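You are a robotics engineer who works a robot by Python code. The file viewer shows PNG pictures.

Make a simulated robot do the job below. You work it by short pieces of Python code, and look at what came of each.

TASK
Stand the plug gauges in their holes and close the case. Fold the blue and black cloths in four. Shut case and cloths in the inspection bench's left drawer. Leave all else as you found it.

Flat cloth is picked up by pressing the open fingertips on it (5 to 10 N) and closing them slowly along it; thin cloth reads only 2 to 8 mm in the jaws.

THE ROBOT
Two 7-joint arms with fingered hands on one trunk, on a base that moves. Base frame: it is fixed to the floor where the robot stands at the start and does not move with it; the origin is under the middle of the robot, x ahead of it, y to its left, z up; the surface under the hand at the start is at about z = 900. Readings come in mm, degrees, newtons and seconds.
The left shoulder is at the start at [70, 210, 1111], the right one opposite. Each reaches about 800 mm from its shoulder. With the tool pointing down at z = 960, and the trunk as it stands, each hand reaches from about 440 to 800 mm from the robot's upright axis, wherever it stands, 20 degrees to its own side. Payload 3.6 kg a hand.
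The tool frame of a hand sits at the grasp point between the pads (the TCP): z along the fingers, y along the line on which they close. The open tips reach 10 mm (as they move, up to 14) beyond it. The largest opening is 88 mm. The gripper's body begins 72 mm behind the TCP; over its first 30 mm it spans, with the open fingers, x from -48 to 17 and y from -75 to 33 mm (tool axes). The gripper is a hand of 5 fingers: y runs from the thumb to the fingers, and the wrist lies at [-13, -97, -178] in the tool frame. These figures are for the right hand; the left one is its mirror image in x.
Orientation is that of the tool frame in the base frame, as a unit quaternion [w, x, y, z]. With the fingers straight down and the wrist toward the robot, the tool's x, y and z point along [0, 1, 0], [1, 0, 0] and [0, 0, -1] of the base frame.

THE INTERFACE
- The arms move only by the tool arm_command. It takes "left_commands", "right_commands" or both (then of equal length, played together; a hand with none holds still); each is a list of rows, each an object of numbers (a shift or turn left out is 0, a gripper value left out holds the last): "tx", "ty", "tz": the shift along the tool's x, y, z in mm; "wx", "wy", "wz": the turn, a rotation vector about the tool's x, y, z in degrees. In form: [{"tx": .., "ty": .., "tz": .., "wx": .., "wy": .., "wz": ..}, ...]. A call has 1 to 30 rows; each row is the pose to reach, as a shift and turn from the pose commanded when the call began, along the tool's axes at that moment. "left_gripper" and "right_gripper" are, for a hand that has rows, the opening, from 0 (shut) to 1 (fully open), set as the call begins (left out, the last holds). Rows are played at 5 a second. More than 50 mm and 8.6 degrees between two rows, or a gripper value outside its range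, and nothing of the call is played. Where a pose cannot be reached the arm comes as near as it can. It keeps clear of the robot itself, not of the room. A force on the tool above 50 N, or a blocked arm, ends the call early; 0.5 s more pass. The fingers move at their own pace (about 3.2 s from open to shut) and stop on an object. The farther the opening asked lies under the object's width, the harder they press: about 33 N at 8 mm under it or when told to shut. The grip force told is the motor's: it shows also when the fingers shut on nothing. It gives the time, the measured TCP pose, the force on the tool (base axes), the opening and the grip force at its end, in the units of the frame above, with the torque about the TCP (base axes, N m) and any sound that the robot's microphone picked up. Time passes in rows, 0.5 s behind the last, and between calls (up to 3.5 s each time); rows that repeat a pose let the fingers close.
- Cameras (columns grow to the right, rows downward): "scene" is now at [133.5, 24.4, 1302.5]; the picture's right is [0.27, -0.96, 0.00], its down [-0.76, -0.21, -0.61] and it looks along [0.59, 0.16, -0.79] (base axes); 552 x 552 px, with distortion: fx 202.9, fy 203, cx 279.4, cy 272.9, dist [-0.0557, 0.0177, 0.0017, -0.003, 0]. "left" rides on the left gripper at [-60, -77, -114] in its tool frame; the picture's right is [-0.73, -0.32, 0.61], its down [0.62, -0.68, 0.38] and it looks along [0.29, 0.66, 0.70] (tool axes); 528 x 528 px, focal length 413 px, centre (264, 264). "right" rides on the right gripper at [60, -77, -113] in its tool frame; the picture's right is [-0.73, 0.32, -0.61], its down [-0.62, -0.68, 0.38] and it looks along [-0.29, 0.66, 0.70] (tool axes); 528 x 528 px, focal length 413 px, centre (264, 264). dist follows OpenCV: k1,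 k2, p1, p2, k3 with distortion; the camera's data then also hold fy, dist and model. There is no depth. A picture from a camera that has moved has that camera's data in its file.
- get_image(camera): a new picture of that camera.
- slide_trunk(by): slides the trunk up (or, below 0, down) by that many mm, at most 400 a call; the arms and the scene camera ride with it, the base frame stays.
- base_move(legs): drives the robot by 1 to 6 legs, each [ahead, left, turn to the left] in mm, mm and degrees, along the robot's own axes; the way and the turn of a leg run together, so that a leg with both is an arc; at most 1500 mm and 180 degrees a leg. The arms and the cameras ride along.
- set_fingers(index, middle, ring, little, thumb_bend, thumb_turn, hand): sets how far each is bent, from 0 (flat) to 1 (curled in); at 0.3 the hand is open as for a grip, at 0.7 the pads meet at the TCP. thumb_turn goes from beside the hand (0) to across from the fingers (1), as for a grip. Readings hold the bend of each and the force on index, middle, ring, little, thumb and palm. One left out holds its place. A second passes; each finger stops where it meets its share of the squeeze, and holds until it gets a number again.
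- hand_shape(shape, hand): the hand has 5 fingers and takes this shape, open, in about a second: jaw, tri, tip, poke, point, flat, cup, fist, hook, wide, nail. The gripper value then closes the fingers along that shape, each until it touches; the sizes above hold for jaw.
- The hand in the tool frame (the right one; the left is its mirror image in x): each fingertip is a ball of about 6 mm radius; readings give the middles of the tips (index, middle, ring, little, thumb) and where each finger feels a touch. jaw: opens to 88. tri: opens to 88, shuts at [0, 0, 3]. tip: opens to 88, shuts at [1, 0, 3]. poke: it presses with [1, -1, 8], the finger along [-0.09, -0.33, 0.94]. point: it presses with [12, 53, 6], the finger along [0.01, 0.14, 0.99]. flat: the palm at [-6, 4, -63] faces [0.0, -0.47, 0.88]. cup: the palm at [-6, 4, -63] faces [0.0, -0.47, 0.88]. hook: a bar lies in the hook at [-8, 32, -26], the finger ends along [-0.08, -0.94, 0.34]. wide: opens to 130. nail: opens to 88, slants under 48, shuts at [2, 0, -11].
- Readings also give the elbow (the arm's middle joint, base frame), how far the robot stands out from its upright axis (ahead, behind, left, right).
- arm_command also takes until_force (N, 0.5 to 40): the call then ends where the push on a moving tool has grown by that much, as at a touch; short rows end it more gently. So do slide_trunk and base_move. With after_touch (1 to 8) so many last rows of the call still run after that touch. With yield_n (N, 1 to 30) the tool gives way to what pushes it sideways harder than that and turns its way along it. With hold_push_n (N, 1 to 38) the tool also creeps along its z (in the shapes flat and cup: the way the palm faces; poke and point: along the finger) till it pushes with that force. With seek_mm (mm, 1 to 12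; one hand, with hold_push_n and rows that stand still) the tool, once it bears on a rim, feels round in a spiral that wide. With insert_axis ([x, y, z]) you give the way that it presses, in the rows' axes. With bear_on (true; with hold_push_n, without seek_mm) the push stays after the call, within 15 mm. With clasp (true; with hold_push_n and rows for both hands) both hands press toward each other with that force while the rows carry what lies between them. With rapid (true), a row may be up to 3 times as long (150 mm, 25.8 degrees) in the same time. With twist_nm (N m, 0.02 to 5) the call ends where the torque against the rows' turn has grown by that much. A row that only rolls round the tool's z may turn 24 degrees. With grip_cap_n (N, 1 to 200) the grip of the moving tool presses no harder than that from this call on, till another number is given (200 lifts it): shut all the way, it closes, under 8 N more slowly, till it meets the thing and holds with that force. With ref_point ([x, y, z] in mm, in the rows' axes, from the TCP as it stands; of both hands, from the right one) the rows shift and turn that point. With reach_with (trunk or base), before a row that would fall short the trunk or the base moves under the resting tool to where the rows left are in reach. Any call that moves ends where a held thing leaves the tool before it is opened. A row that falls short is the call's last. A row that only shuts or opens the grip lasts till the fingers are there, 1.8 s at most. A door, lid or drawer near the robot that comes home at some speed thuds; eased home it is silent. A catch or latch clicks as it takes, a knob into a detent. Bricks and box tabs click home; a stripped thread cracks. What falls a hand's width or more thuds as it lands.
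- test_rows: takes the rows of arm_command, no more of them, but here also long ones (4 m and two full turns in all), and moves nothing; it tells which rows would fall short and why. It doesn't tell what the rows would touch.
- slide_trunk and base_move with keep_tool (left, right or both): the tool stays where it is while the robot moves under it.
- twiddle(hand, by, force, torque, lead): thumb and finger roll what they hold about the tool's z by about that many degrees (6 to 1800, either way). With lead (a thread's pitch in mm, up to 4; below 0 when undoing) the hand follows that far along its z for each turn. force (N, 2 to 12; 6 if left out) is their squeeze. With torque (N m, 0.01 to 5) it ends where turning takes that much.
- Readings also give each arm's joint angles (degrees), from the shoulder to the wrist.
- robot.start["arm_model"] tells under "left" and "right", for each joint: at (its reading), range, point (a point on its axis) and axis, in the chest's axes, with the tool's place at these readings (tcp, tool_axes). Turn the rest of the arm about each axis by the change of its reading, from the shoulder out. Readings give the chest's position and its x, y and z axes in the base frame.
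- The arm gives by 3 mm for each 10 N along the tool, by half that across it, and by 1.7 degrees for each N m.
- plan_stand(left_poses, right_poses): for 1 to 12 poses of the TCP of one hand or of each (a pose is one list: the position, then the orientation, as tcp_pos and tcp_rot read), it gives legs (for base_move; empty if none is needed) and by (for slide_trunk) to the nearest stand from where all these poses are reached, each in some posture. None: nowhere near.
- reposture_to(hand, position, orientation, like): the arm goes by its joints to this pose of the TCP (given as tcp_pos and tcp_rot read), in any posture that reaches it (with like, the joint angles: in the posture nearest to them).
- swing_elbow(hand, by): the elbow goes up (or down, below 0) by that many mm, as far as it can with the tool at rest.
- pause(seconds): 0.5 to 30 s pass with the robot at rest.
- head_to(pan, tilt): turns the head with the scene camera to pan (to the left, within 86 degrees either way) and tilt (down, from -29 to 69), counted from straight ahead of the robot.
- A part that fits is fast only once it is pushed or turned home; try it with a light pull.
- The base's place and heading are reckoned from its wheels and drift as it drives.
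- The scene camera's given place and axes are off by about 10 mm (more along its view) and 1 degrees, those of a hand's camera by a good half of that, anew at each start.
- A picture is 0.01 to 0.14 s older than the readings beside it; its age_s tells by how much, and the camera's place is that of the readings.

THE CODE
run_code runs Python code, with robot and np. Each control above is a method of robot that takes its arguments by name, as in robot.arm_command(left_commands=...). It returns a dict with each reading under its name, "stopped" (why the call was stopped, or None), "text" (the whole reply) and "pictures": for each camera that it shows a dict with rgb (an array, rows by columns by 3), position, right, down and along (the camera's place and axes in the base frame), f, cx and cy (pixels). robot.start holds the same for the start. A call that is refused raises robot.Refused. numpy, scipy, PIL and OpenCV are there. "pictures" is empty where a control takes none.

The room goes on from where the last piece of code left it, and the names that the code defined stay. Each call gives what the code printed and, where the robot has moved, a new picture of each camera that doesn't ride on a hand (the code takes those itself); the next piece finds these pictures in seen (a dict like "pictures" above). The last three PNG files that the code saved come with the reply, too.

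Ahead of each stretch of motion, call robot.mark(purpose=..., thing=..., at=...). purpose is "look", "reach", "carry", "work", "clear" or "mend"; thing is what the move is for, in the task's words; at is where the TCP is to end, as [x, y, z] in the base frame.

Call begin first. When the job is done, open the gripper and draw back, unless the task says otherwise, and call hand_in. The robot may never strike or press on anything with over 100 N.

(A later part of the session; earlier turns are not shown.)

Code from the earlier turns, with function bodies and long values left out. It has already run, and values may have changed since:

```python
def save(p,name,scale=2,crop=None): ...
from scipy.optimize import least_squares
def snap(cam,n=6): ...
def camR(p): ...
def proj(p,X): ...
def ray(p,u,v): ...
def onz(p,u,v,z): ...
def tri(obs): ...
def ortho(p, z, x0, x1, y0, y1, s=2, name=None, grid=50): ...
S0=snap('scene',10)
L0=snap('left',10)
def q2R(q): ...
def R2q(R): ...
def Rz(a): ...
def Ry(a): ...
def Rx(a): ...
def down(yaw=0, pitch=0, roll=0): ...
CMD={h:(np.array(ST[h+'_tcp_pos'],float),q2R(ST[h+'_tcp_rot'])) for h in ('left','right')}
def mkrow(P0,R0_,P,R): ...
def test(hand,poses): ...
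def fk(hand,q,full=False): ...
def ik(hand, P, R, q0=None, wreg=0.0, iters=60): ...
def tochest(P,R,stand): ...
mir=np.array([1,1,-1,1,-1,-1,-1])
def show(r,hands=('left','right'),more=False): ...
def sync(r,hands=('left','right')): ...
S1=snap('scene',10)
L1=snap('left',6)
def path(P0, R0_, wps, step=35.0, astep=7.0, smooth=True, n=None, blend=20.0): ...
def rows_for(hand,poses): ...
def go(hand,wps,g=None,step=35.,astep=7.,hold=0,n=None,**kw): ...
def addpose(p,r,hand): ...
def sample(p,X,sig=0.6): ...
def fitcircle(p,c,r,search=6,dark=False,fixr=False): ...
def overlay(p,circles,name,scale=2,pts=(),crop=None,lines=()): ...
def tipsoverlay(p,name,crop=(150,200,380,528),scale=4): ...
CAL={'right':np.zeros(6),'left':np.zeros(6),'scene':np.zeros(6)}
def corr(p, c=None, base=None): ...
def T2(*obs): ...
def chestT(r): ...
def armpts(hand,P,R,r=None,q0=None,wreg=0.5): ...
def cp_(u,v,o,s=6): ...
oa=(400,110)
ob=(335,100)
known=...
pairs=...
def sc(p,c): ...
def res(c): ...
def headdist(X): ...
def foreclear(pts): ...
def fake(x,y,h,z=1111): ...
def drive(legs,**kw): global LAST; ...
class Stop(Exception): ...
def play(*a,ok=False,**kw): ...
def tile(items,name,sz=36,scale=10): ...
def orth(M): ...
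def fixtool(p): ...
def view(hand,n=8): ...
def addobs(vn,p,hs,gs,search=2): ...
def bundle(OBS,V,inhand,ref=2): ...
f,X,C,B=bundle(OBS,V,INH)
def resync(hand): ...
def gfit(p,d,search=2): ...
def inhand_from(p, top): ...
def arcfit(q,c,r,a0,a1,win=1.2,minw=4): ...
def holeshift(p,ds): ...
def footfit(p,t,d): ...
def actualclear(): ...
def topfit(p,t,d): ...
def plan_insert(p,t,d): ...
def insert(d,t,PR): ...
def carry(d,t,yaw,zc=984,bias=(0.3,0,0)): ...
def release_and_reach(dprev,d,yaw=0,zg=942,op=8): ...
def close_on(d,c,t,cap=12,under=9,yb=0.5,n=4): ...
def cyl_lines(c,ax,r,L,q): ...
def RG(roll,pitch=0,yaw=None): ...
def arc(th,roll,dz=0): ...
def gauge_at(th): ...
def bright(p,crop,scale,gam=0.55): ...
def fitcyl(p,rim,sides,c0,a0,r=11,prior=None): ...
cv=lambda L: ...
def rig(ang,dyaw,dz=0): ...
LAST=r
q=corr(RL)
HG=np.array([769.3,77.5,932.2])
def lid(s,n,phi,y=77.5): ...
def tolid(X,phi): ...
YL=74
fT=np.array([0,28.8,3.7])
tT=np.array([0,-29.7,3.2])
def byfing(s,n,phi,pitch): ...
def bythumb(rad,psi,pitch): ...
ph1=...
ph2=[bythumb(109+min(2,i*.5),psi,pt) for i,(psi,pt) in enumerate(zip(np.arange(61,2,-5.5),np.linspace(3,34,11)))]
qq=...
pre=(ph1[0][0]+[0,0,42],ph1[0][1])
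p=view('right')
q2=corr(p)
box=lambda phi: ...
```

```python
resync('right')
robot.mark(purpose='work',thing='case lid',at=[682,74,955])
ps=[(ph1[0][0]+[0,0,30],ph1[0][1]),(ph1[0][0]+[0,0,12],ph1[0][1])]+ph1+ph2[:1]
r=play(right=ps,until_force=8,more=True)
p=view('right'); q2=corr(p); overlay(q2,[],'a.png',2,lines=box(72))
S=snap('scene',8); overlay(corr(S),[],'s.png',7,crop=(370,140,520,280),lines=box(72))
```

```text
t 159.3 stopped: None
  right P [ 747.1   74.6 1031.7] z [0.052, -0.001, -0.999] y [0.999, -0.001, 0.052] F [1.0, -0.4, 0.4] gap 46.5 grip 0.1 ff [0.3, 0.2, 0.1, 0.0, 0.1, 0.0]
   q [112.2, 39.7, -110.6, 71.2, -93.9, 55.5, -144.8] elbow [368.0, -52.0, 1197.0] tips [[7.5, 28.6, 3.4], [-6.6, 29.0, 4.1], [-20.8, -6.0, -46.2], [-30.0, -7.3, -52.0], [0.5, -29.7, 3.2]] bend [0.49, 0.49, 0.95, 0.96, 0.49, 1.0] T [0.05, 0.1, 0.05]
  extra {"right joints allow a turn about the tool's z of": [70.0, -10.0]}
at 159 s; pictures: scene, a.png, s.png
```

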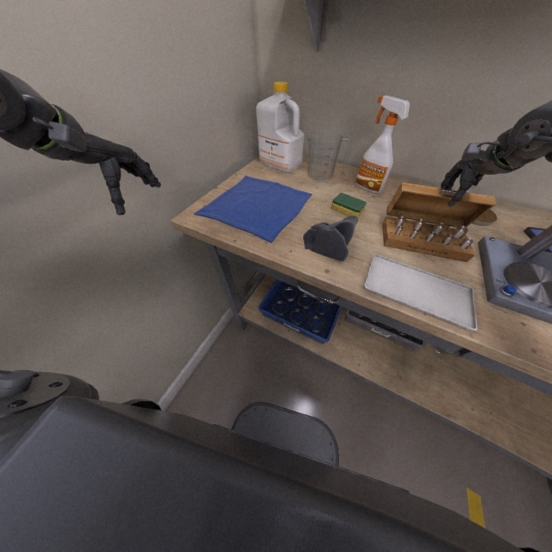

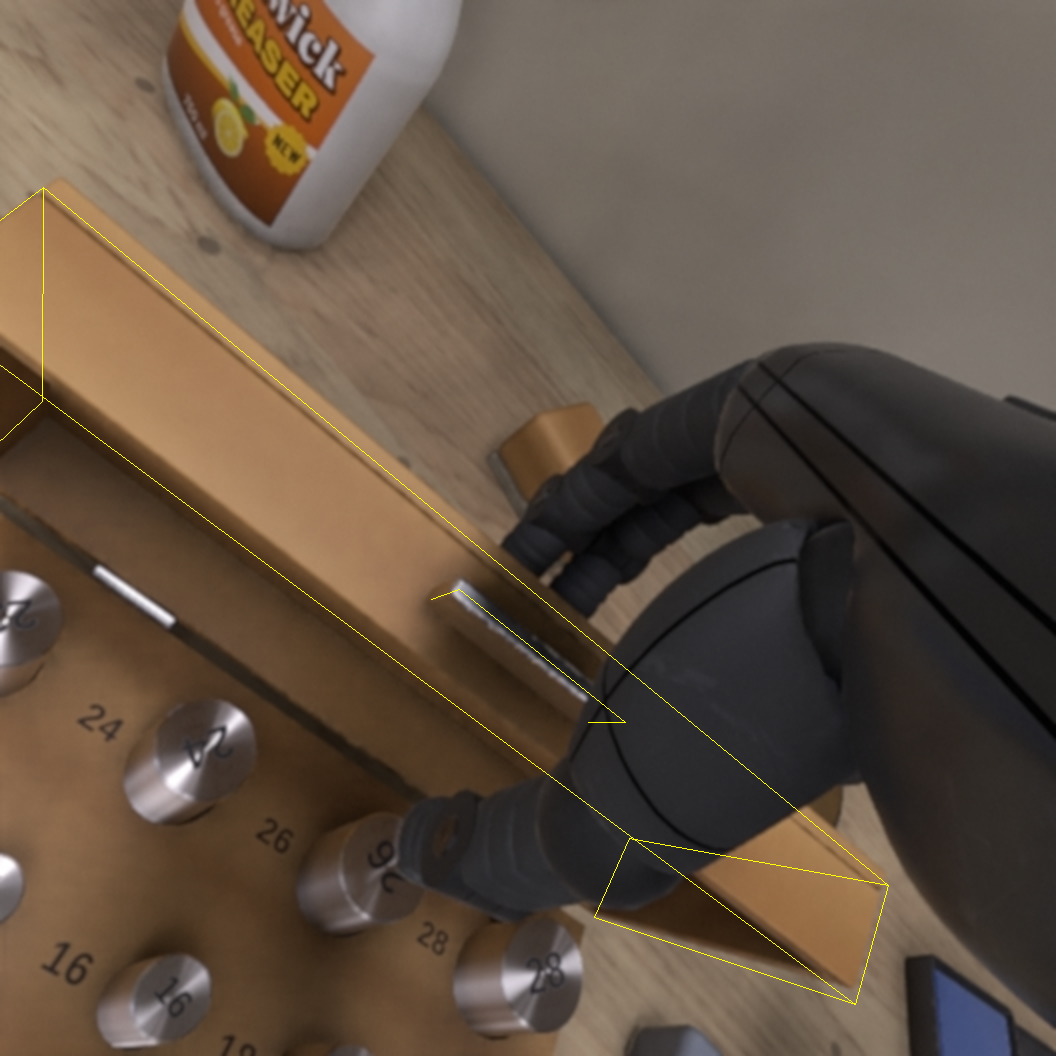

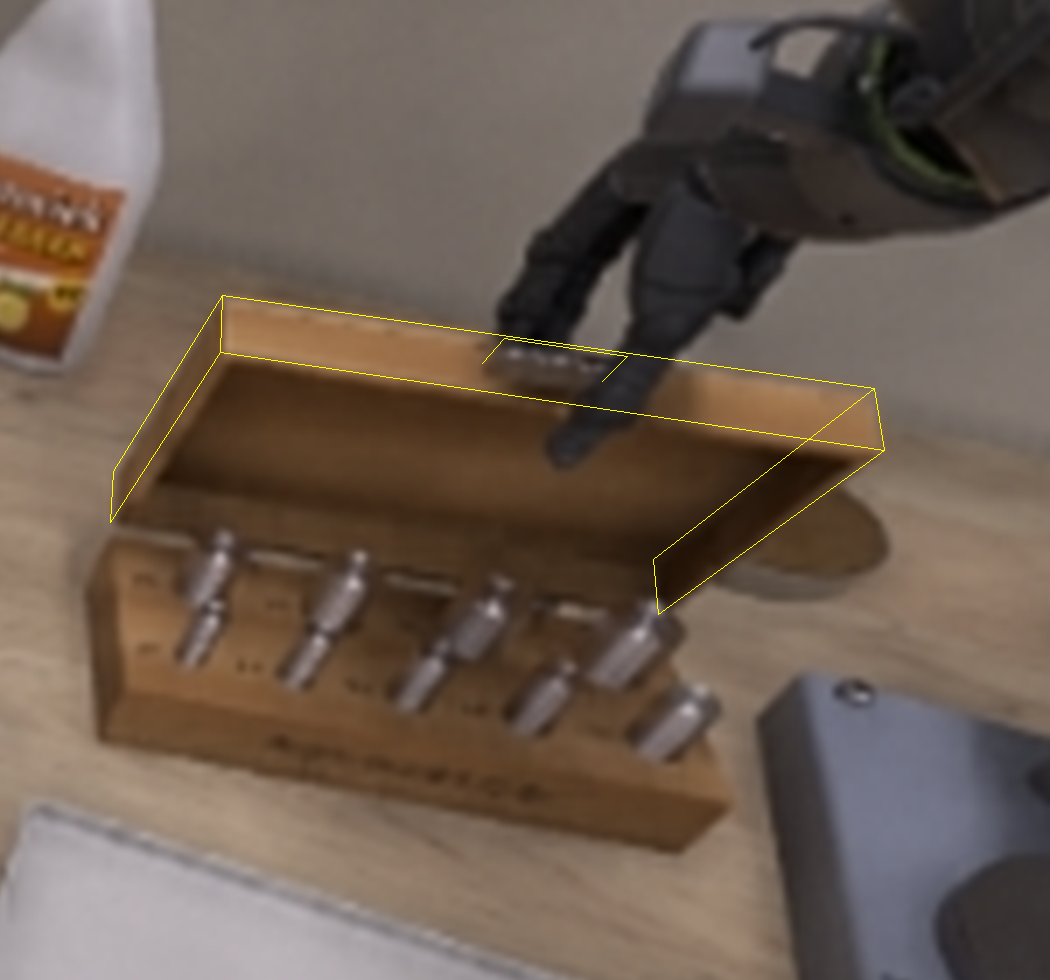

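```python
ph2=[bythumb(rad,psi,pt) for rad,psi,pt in zip([109.5,110,110,110.5,111,111,111,111,111,111.5,112],np.linspace(56.5,4.5,11),np.linspace(5.5,31,11))]
r=play(right=ph2,until_force=8,more=True,ok=True)
p=view('right'); q2=corr(p); overlay(q2,[],'a.png',2,lines=box(2))
S=snap('scene',8); overlay(corr(S),[],'s.png',7,crop=(370,160,520,300),lines=box(2))
```

```text
t 163.9 stopped: None
  right P [682.3  73.7 958.6] z [0.513, -0.002, -0.859] y [0.859, -0.007, 0.513] F [0.0, -0.4, 0.9] gap 46.5 grip 0.1 ff [0.1, 0.0, 0.0, 0.0, 0.2, 0.1]
   q [101.5, 61.4, -113.0, 111.8, -162.4, 47.6, -90.8] elbow [299.0, -133.0, 1133.0] tips [[7.5, 28.6, 3.4], [-6.6, 29.0, 4.1], [-20.8, -6.0, -46.2], [-30.0, -7.3, -52.0], [0.5, -29.7, 3.2]] bend [0.49, 0.49, 0.95, 0.96, 0.48, 1.0] T [0.04, 0.15, 0.12]
  extra {"right joints allow a turn about the tool's z of": [310.0, -40.0]}
at 164 s; pictures: scene, a.png, s.png
```

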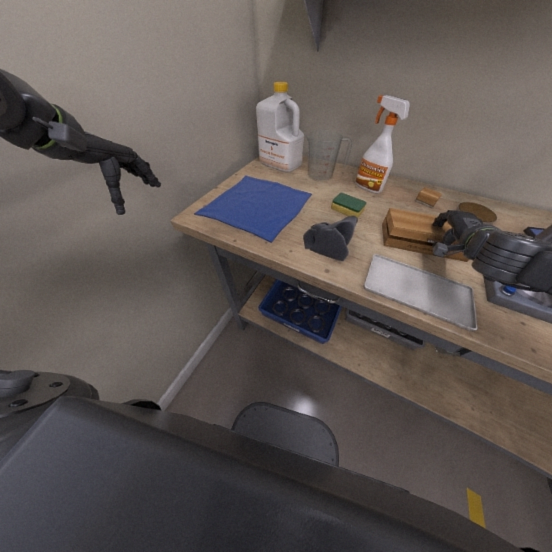

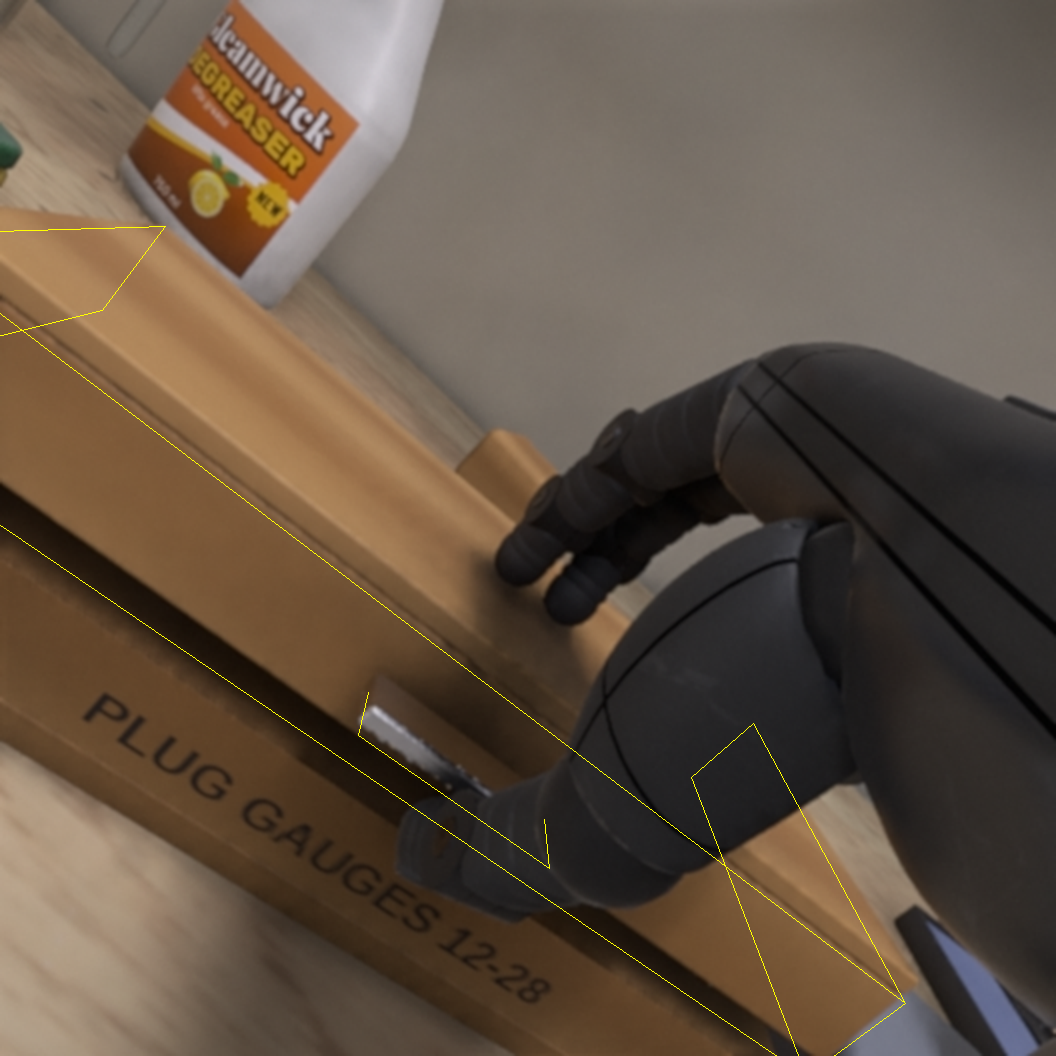

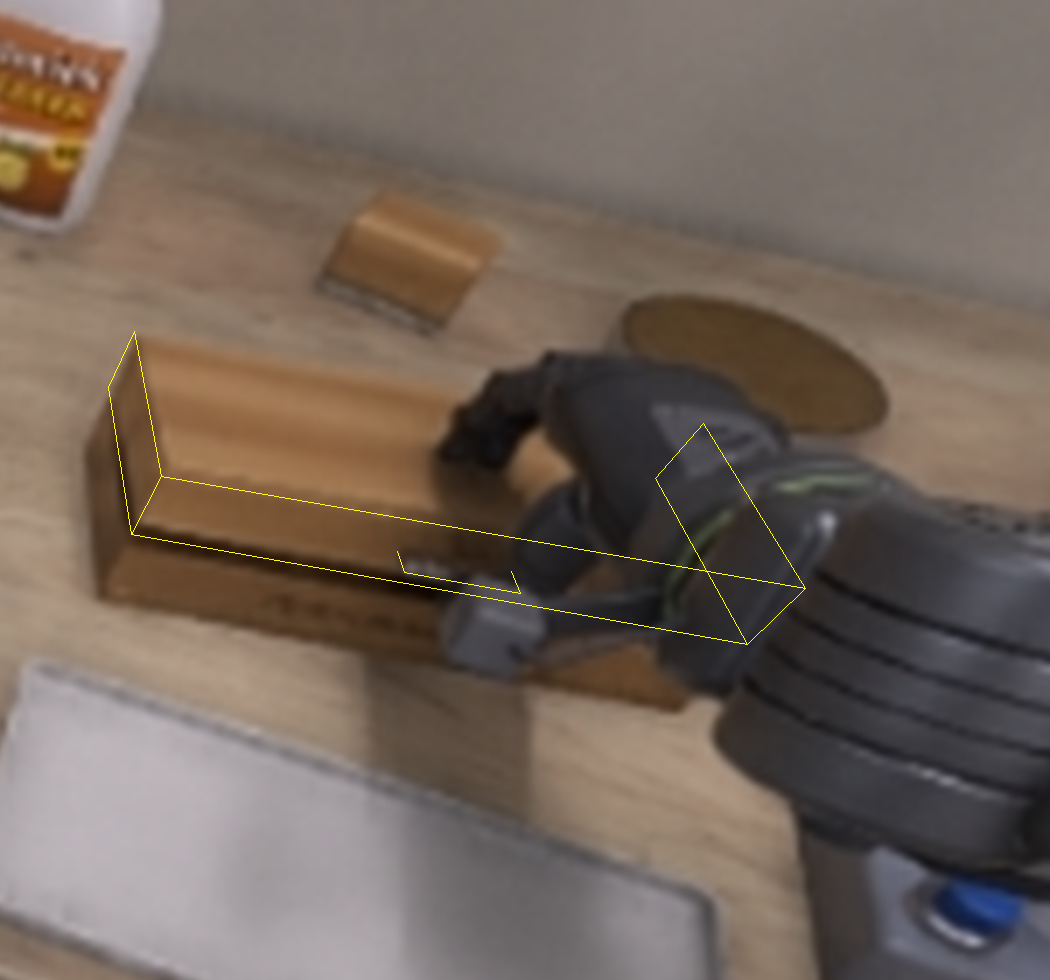

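```python
P,R=CMD['right']
r=play(right=[(P+[-0.3*k,0,-2.2*k],R) for k in range(1,9)],until_force=8,more=True,ok=True)
p=view('right'); q2=corr(p); overlay(q2,[],'a.png',2,lines=box(0))
```

```text
t 166.0 stopped: stopped in row 8 (right hand): the force on the tool changed by as much as was asked; the commanded pose now lies on the row's line, as far along as the tool got
  right P [680.4  74.8 951.1] z [0.525, -0.001, -0.851] y [0.851, -0.003, 0.525] F [-0.7, 0.3, 1.9] gap 45.9 grip 4.6 ff [1.2, 3.2, 0.0, 0.0, 3.7, 0.0]
   q [85.1, 63.2, -95.1, 112.1, -164.5, 49.6, -97.8] elbow [293.0, -137.0, 1095.0] tips [[6.4, 26.9, 3.6], [-6.7, 29.5, 3.0], [-20.9, -5.7, -51.7], [-30.2, -5.7, -56.5], [-1.5, -31.1, 1.9]] bend [0.51, 0.49, 0.99, 1.0, 0.49, 1.0] T [0.06, -0.08, 0.21]
  extra {'right_touch': [[7.9, 25.2, 8.7], [-7.5, 28.8, 10.0], None, None, [-0.2, -27.2, -2.5]], "right joints allow a turn about the tool's z of": [40.0, -40.0], 'heard': 'click', 'stopped in row 8 (right hand)': "the force on the tool changed by as much as was asked; the commanded pose now lies on the row's line, as far along as the tool got"}
at 166 s; pictures: scene, a.png
```

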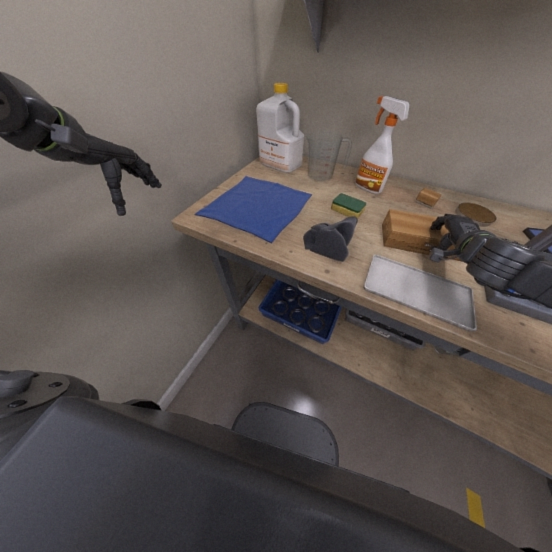

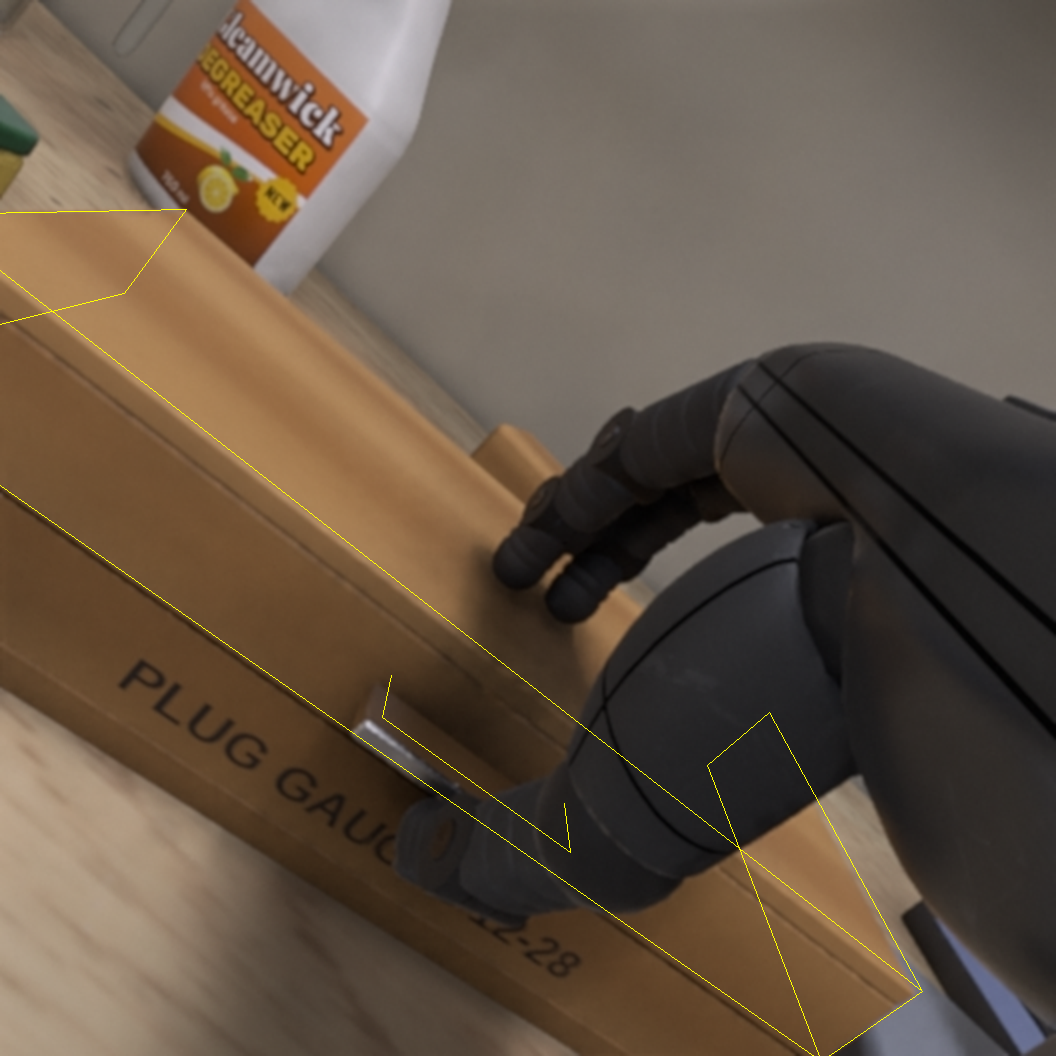

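```python
ZB=904.5
# re-fit the scene camera in the corrected frame
sh=np.array([-4.8,2.1,4.5])
known2=[(p_,uv,np.asarray(Xk)+sh if i!=18 else np.asarray(Xk)) for i,(p_,uv,Xk) in enumerate(known)]
def sc(p,c): return corr(p,c,B[0] if p is S0 else B[1])
def res(c):
    r=[]
    for p_,uv,Xk in known2: r+=list((proj(sc(p_,c),Xk)[0]-uv)/0.4)
    for k,(a_,b_) in pairs.items():
        Xk,e=tri([(sc(S1,c),*cp_(*a_,oa)),(sc(S0,c),*cp_(*b_,ob))]); r.append(e[0]/1.5)
    return np.r_[r,c[:3]/1.0,c[3:]/8]
fs=least_squares(res,np.zeros(6),loss='soft_l1'); print(fs.x.round(2).tolist(),fs.cost); CAL['scene']=fs.x.copy()
S7=snap('scene',12); L2=view('left',10)
ortho(corr(S7),ZB,450,1100,150,880,1.7,'a.png')
ortho(corr(L1,base=B[1]),ZB,500,1000,300,850,2,'b.png')
save(L2,'c.png')
```

```text
[-0.79, -0.04, -0.47, -5.37, -2.61, 13.54] 13.847037978145124
at 166 s; pictures: a.png, b.png, c.png
```

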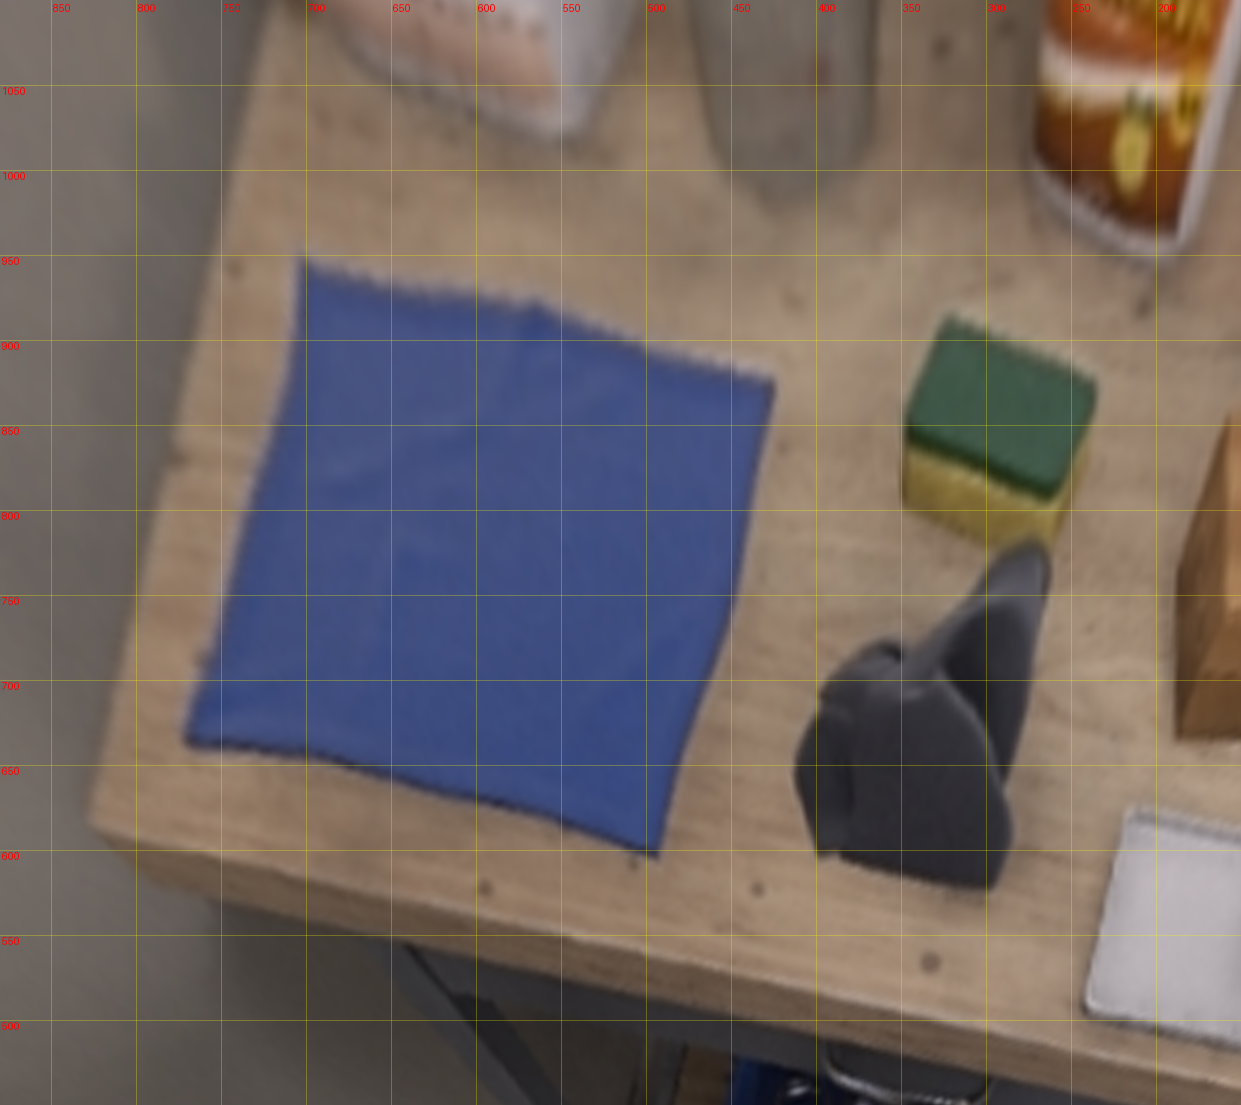

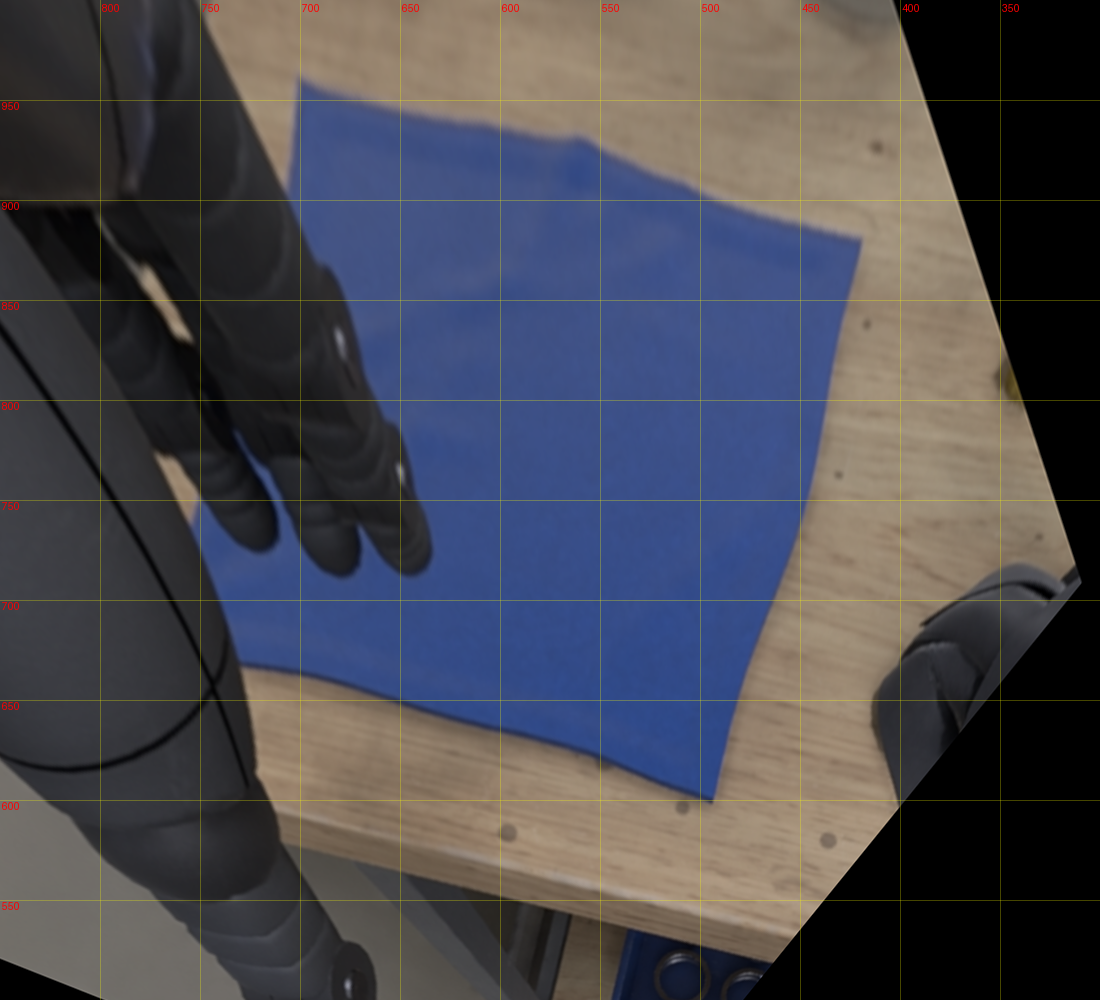

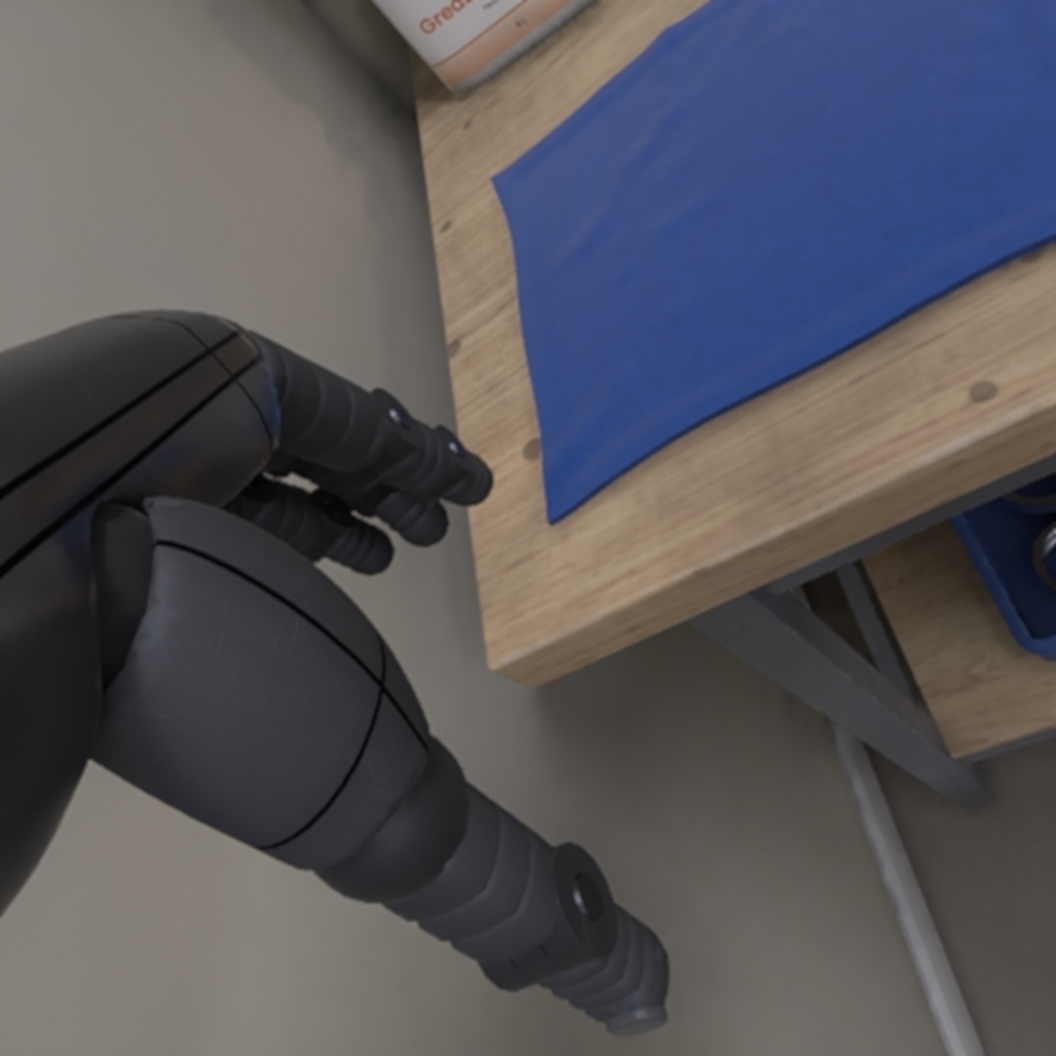

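```python
save(S7,'a.png',4,(110,200,400,480))
save(S7,'b.png',4,(130,0,430,240))
```

```text
at 166 s; pictures: a.png, b.png
```

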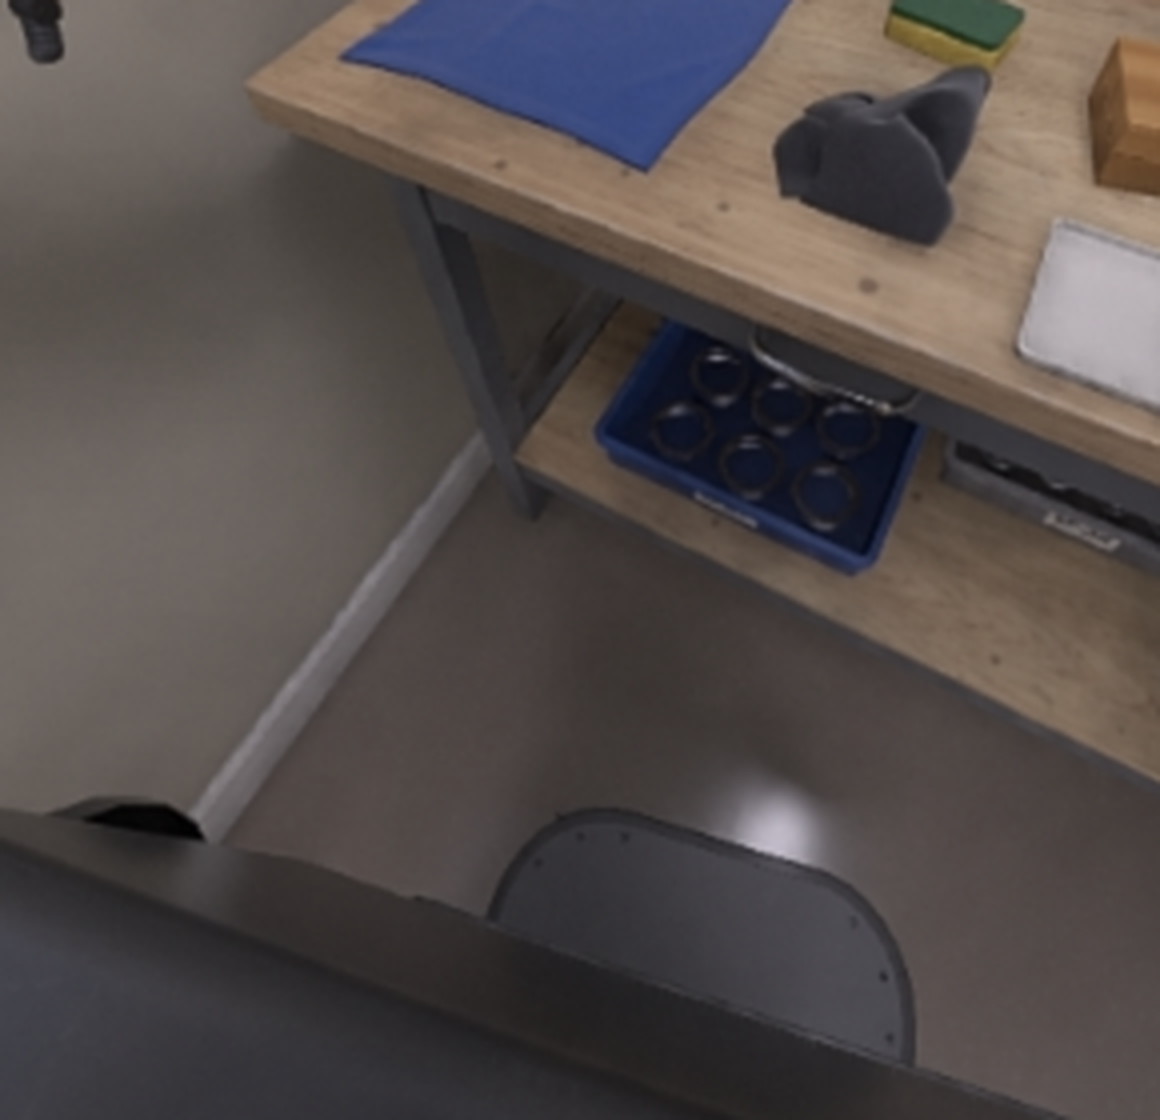

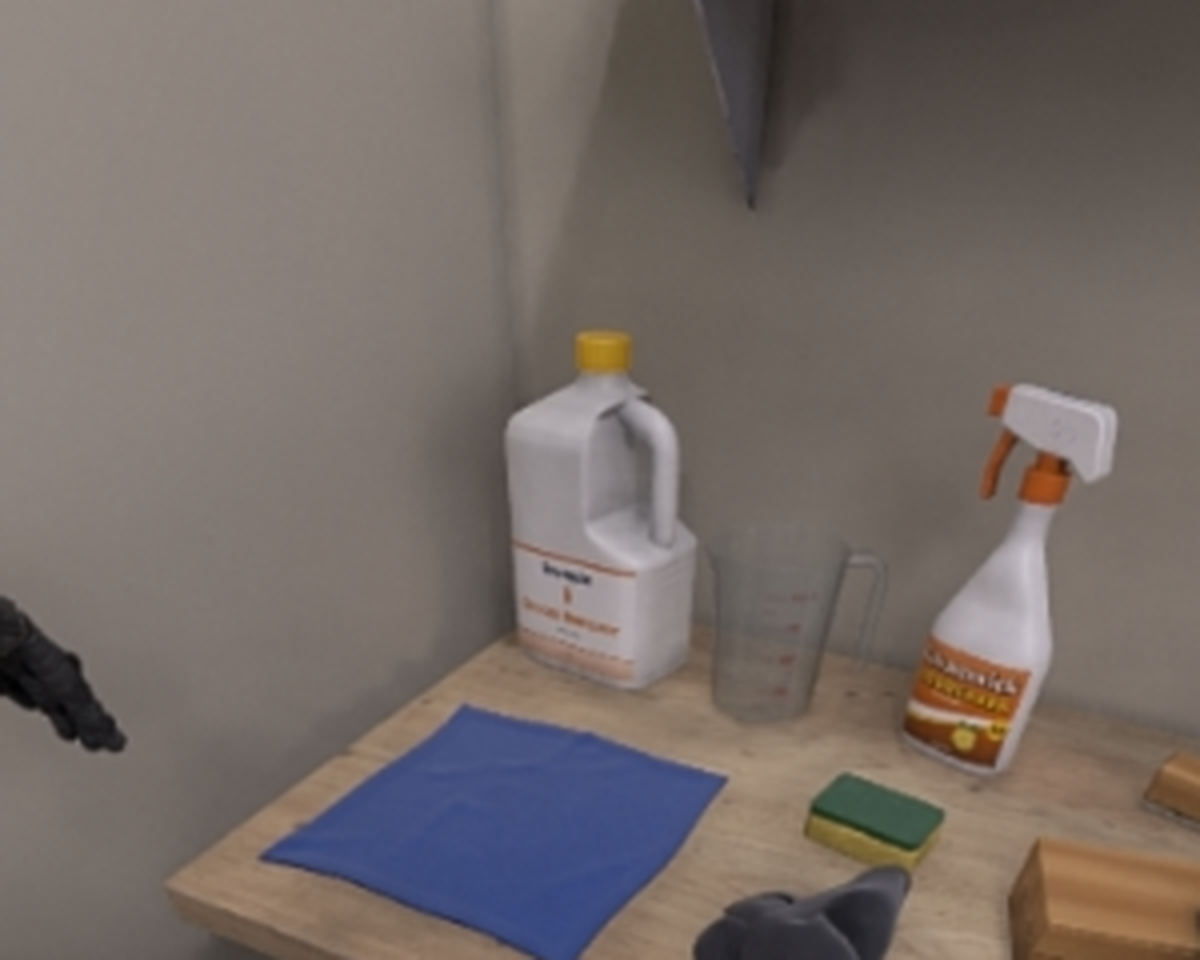

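```python
s7=corr(S7); s1=corr(S1,base=B[1]); s0=corr(S0,base=B[0])
A=lambda u,v:(110+u/4,200+v/4); Bq=lambda u,v:(130+u/4,v/4)
C0=onz(s7,*A(247,84),ZB); E1=onz(s7,*A(1160,440),ZB); E2=onz(s0,1214/2.2,815/2.2,ZB); print(C0,E1,E2)
for E in (E1,E2): print(np.degrees(np.arctan2(C0[0]-E[0],C0[1]-E[1])))
BH=-11.6
ub=Rz(BH)@np.array([1.,0,0]); wb=Rz(BH)@np.array([0,-1.,0])
def uw(X): d=np.asarray(X,float)-C0; return np.array([d@ub,d@wb,X[2]])
def xy(u,w,z=ZB): X=C0+u*ub+w*wb; X[2]=z; return X
print('skirt floor',uw(onz(s7,*A(218,843),0)),uw(onz(s7,*A(490,465),0)),'top z80',uw(onz(s7,*A(190,805),80)),uw(onz(s7,*A(478,432),80)))
print('leg foot',uw(onz(s7,*A(535,522),0)))
print('shelf corner',[uw(onz(s7,*A(515,458),z)) for z in (150,200,250)],uw(tri([(s7,*A(515,458)),(s0,424/2.2,642/2.2)])[0]))
print('base front',[onz(s7,*A(700,830),z) for z in (100,200,300)])
print('bracket tip',uw(tri([(s7,*Bq(752,208)),(s0,514/2.2,104/2.2)])[0]))
d=ray(s7,*Bq(505,250)); k=(600-uw(s7['position'])[0])/(d@ub); print('wall corner if u=600',uw(s7['position']+k*d))
print('back edge',uw(onz(s7,*Bq(1130,722),ZB)))
print('robot',uw([61,334.5,0]),'left elbow',uw(LAST['left_elbow']))
l0=corr(L0,base=B[0])
print('handle ends',uw(tri([(s7,*A(755,340)),(l0,745/2,630/2)])[0]),uw(tri([(s7,*A(905,408)),(l0,975/2,535/2)])[0]),uw(tri([(s7,*A(820,390)),(l0,870/2,608/2)])[0]))
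for nm,uv in dict(NL=A(340,58),NR=A(647,169),FL=Bq(465,705),FR=Bq(728,777)).items(): print(nm,uw(onz(s7,*uv,ZB+1)))
```

```text
[614.9 825.5 904.5] [467.2 164.6 904.5] [ 346.2 -428.5  904.5]
12.601126285111611
12.093015323250805
skirt floor [-520.2  -58.5    0. ] [111.4 -48.2   0. ] top z80 [-493.4  -85.6   80. ] [126.7 -65.1  80. ]
leg foot [58.5 78.6  0. ]
shelf corner [array([ 89.7,  47.3, 150. ]), array([ 72.1,  68.6, 200. ]), array([ 54.6,  89.9, 250. ])] [ 61.5  86.  242.1]
base front [array([294.8, 364.2, 100. ]), array([287. , 364.2, 200. ]), array([279.3, 364.3, 300. ])]
bracket tip [ 643.4  208.2 1246.4]
wall corner if u=600 [ 600.   -13.6 1214.8]
back edge [627.9 665.8 904.5]
robot [-443.9  592.3    0. ] left elbow [-491.8   85.1 1193. ]
handle ends [ 24.6 427.3 798.3] [ 25.9 545.8 783.9] [ 16.9 485.3 777.7]
NL [ 57.1  45.5 905.5]
NR [ 50.3 328.4 905.5]
FL [346.5  56.4 905.5]
FR [335.5 340.6 905.5]
at 166 s; pictures: none, as the robot has not moved
```

```python
BH=-12.2
ub=Rz(BH)@np.array([1.,0,0]); wb=Rz(BH)@np.array([0,-1.,0])
for nm,uv in dict(NL=A(340,58),NR=A(647,169),FL=Bq(465,705),FR=Bq(728,777)).items(): print(nm,uw(onz(s7,*uv,ZB+1)))
print('skirt floor',uw(onz(s7,*A(218,843),0)),uw(onz(s7,*A(490,465),0)))
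def bd(yaw=0,pitch=0,roll=0): return down(BH+yaw,pitch,roll)
def stand(u,w,h,z=1111):
    X=xy(u,w); return fake(X[0],X[1],BH+h,z)
QL0=np.array(LAST['left_joint angles']); QR0=np.array([110,45,-115,100,-105,55,-120.]); QL1=QR0*mir
def elbowworst(pts):
    sh,el,wr=pts[1],pts[3],pts[5]; ax=(wr-sh)/np.linalg.norm(wr-sh); c=sh+ax*((el-sh)@ax); rad=np.linalg.norm(el-c)
    return uw(c)[1]-rad*np.sqrt(1-(ax@wb)**2)
Lp=[((80,68,912),10),((120,70,1040),10),((260,78,920),15),((328,78,920),20)]
Rp=[((72,305,912),20),((120,310,1040),20),((315,318,920),20)]
for st in [(-330,520,35,1111),(-330,520,35,1250),(-300,520,25,1200),(-300,560,35,1200),(-340,480,30,1200),(-280,520,20,1250)]:
    rr=stand(*st); print(st)
    for h,PP,qs in (('left',Lp,(QL0,QL1)),('right',Rp,(QR0,))):
        for X,yw in PP:
            out=[]
            for q0 in qs:
                q_,e,mg,pts=armpts(h,xy(*X),bd(yw),rr,q0=q0,wreg=1.0); out.append(f'{q_.round()} e{e:.0f} m{mg:.0f} elb w{uw(pts[3])[1]:.0f} worst{elbowworst(pts):.0f} |')
            print('  ',h,X,*out)
```

```text
NL [ 57.6  44.9 905.5]
NR [ 53.7 327.8 905.5]
FL [347.1  52.8 905.5]
FR [339.1 337.1 905.5]
skirt floor [-520.8  -53.     0. ] [110.9 -49.3   0. ]
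(-330, 520, 35, 1111)
   left (80, 68, 912) [-62. 147.  45.  96.  85. -30.  44.] e0 m0 elb w40 worst11 | [116. -15. 145.  75.  90.  61.  95.] e75 m2 elb w197 worst11 |
   left (120, 70, 1040) [-55. 140.  58.  96.  96. -40.  32.] e40 m7 elb w38 worst10 | [130. -23. 146.  71.  75.  59. 118.] e34 m0 elb w257 worst36 |
   left (260, 78, 920) [-60. 142.  48.  98.  67. -20.  63.] e166 m5 elb w34 worst7 | [ 98. -23. 135.  26.  62.  45. 157.] e0 m0 elb w222 worst159 |
   left (328, 78, 920) [-60. 143.  49.  97.  60. -19.  73.] e227 m4 elb w35 worst8 | [ 95. -22. 135.  21.  58.  37. 171.] e53 m1 elb w215 worst175 |
   right (72, 305, 912) [ 123.   17. -128.  124. -112.   69.  -55.] e0 m12 elb w557 worst382 |
   right (120, 310, 1040) [ 137.   27. -122.  117.  -94.   70.  -80.] e0 m11 elb w629 worst352 |
   right (315, 318, 920) [ 102.   38. -111.   86. -115.   62. -106.] e0 m19 elb w640 worst355 |
(-330, 520, 35, 1250)
   left (80, 68, 912) [-62. 135.  30. 110.  32. -16.  86.] e110 m4 elb w15 worst-3 | [100. -20. 145.  76. 112.  49.  79.] e44 m2 elb w210 worst22 |
   left (120, 70, 1040) [-64. 142.  48.  99.  76. -26.  49.] e49 m2 elb w28 worst6 | [109. -14. 147.  56.  79.  58. 113.] e74 m0 elb w184 worst43 |
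   left (260, 78, 920) [-50. 141.  29. 110.  34. -13.  99.] e267 m6 elb w39 worst-2 | [ 80. -18. 137.  14.  55.  32. 161.] e12 m5 elb w203 worst191 |
   left (328, 78, 920) [-65. 142.  43.  98.  40. -16.  91.] e269 m1 elb w27 worst5 | [ 90. -22. 142.  35.  65.  25. 161.] e109 m1 elb w218 worst129 |
   right (72, 305, 912) [  99.   14. -132.  116. -134.   73.  -46.] e0 m8 elb w522 worst353 |
   right (120, 310, 1040) [ 117.   25. -126.  120. -118.   70.  -64.] e0 m11 elb w590 worst360 |
   right (315, 318, 920) [  84.   34. -110.   79. -130.   53.  -99.] e0 m28 elb w621 worst365 |
(-300, 520, 25, 1200)
   left (80, 68, 912) [-59. 136.  25. 109.  43. -21.  83.] e0 m7 elb w23 worst-7 | [114. -23. 144. 109. 127.  51.  61.] e0 m0 elb w277 worst-7 |
   left (120, 70, 1040) [-48. 135.  36. 104.  87. -33.  44.] e0 m12 elb w33 worst-3 | [130. -20. 143. 100.  98.  51.  86.] e21 m3 elb w276 worst-5 |
   left (260, 78, 920) [-52. 141.  27. 103.  50. -16.  86.] e141 m6 elb w42 worst-3 | [102. -23. 141.  63.  94.  32. 116.] e0 m0 elb w268 worst69 |
   left (328, 78, 920) [-51. 142.  27. 101.  50. -16.  92.] e199 m5 elb w48 worst-1 | [ 83. -13. 115.  17.  74.  40. 169.] e0 m3 elb w208 worst183 |
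   right (72, 305, 912) [ 109.   -0. -128.  115. -123.   69.  -48.] e0 m12 elb w532 worst394 |
   right (120, 310, 1040) [ 124.   11. -120.  115. -106.   66.  -68.] e0 m15 elb w600 worst391 |
   right (315, 318, 920) [  91.   21. -111.   78. -124.   57. -101.] e0 m24 elb w630 worst387 |
(-300, 560, 35, 1200)
   left (80, 68, 912) [-61. 137.  31. 104.  56. -15.  64.] e50 m5 elb w59 worst38 | [111. -23. 146.  91. 115.  47.  71.] e7 m0 elb w272 worst45 |
   left (120, 70, 1040) [-61. 146.  48.  88. 101. -33.  25.] e0 m1 elb w80 worst52 | [122. -23. 142.  81.  92.  55.  98.] e23 m0 elb w283 worst53 |
   left (260, 78, 920) [-66. 142.  43.  95.  55. -16.  70.] e161 m0 elb w65 worst44 | [ 88. -21. 125.  30.  82.  40. 143.] e0 m2 elb w249 worst171 |
   left (328, 78, 920) [-64. 142.  44.  95.  50. -16.  80.] e221 m2 elb w68 worst45 | [ 87. -19. 143.  19.  48.  28. 166.] e42 m4 elb w243 worst212 |
   right (72, 305, 912) [ 109.    4. -130.  114. -121.   70.  -45.] e0 m11 elb w521 worst412 |
   right (120, 310, 1040) [ 125.   16. -124.  115. -104.   68.  -65.] e0 m13 elb w594 worst411 |
   right (315, 318, 920) [  92.   30. -112.   82. -125.   60.  -96.] e0 m21 elb w634 worst391 |
(-340, 480, 30, 1200)
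   left (80, 68, 912) [-62. 138.  34. 110.  45. -23.  80.] e54 m4 elb w-17 worst-43 | [107. -21. 142.  87. 111.  57.  80.] e60 m2 elb w200 worst-32 |
   left (120, 70, 1040) [-60. 143.  51.  99.  82. -36.  49.] e16 m4 elb w2 worst-27 | [118. -15. 144.  67.  81.  62. 112.] e86 m3 elb w176 worst-11 |
   left (260, 78, 920) [-65. 143.  44.  98.  51. -19.  80.] e165 m1 elb w-7 worst-32 | [ 94. -22. 145.  34.  57.  32. 154.] e6 m1 elb w203 worst113 |
   left (328, 78, 920) [-64. 143.  44.  97.  49. -19.  86.] e224 m2 elb w-4 worst-31 | [ 78. -23.  76.  14. 114.  38. 166.] e57 m0 elb w195 worst182 |
   right (72, 305, 912) [ 107.   17. -131.  123. -131.   71.  -50.] e0 m10 elb w539 worst333 |
   right (120, 310, 1040) [ 123.   28. -123.  122. -111.   69.  -73.] e0 m12 elb w612 worst329 |
   right (315, 318, 920) [  90.   35. -109.   82. -125.   55. -106.] e0 m26 elb w624 worst342 |
(-280, 520, 20, 1250)
   left (80, 68, 912) [ 19.  62. -34. 112.  44. -56.  30.] e0 m25 elb w23 worst-10 | [104. -18. 140. 112. 137.  58.  52.] e0 m5 elb w269 worst-10 |
   left (120, 70, 1040) [-44. 127.  23. 113.  69. -28.  58.] e0 m20 elb w21 worst-10 | [126. -21. 141. 113. 115.  50.  70.] e0 m2 elb w297 worst-10 |
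   left (260, 78, 920) [-65. 138.  30.  95.  46. -18.  88.] e84 m1 elb w38 worst5 | [ 96. -22. 133.  73. 117.  36.  99.] e0 m1 elb w288 worst49 |
   left (328, 78, 920) [-65. 145.  29.  89.  50. -17.  93.] e120 m1 elb w59 worst16 | [ 87. -18. 124.  45.  93.  32. 138.] e0 m5 elb w261 worst113 |
   right (72, 305, 912) [  99.   -8. -128.  108. -129.   71.  -48.] e0 m10 elb w529 worst396 |
   right (120, 310, 1040) [ 117.    2. -121.  113. -112.   66.  -62.] e0 m15 elb w584 worst405 |
   right (315, 318, 920) [  85.   12. -112.   72. -128.   54.  -98.] e0 m27 elb w623 worst404 |
at 166 s; pictures: none, as the robot has not moved
```

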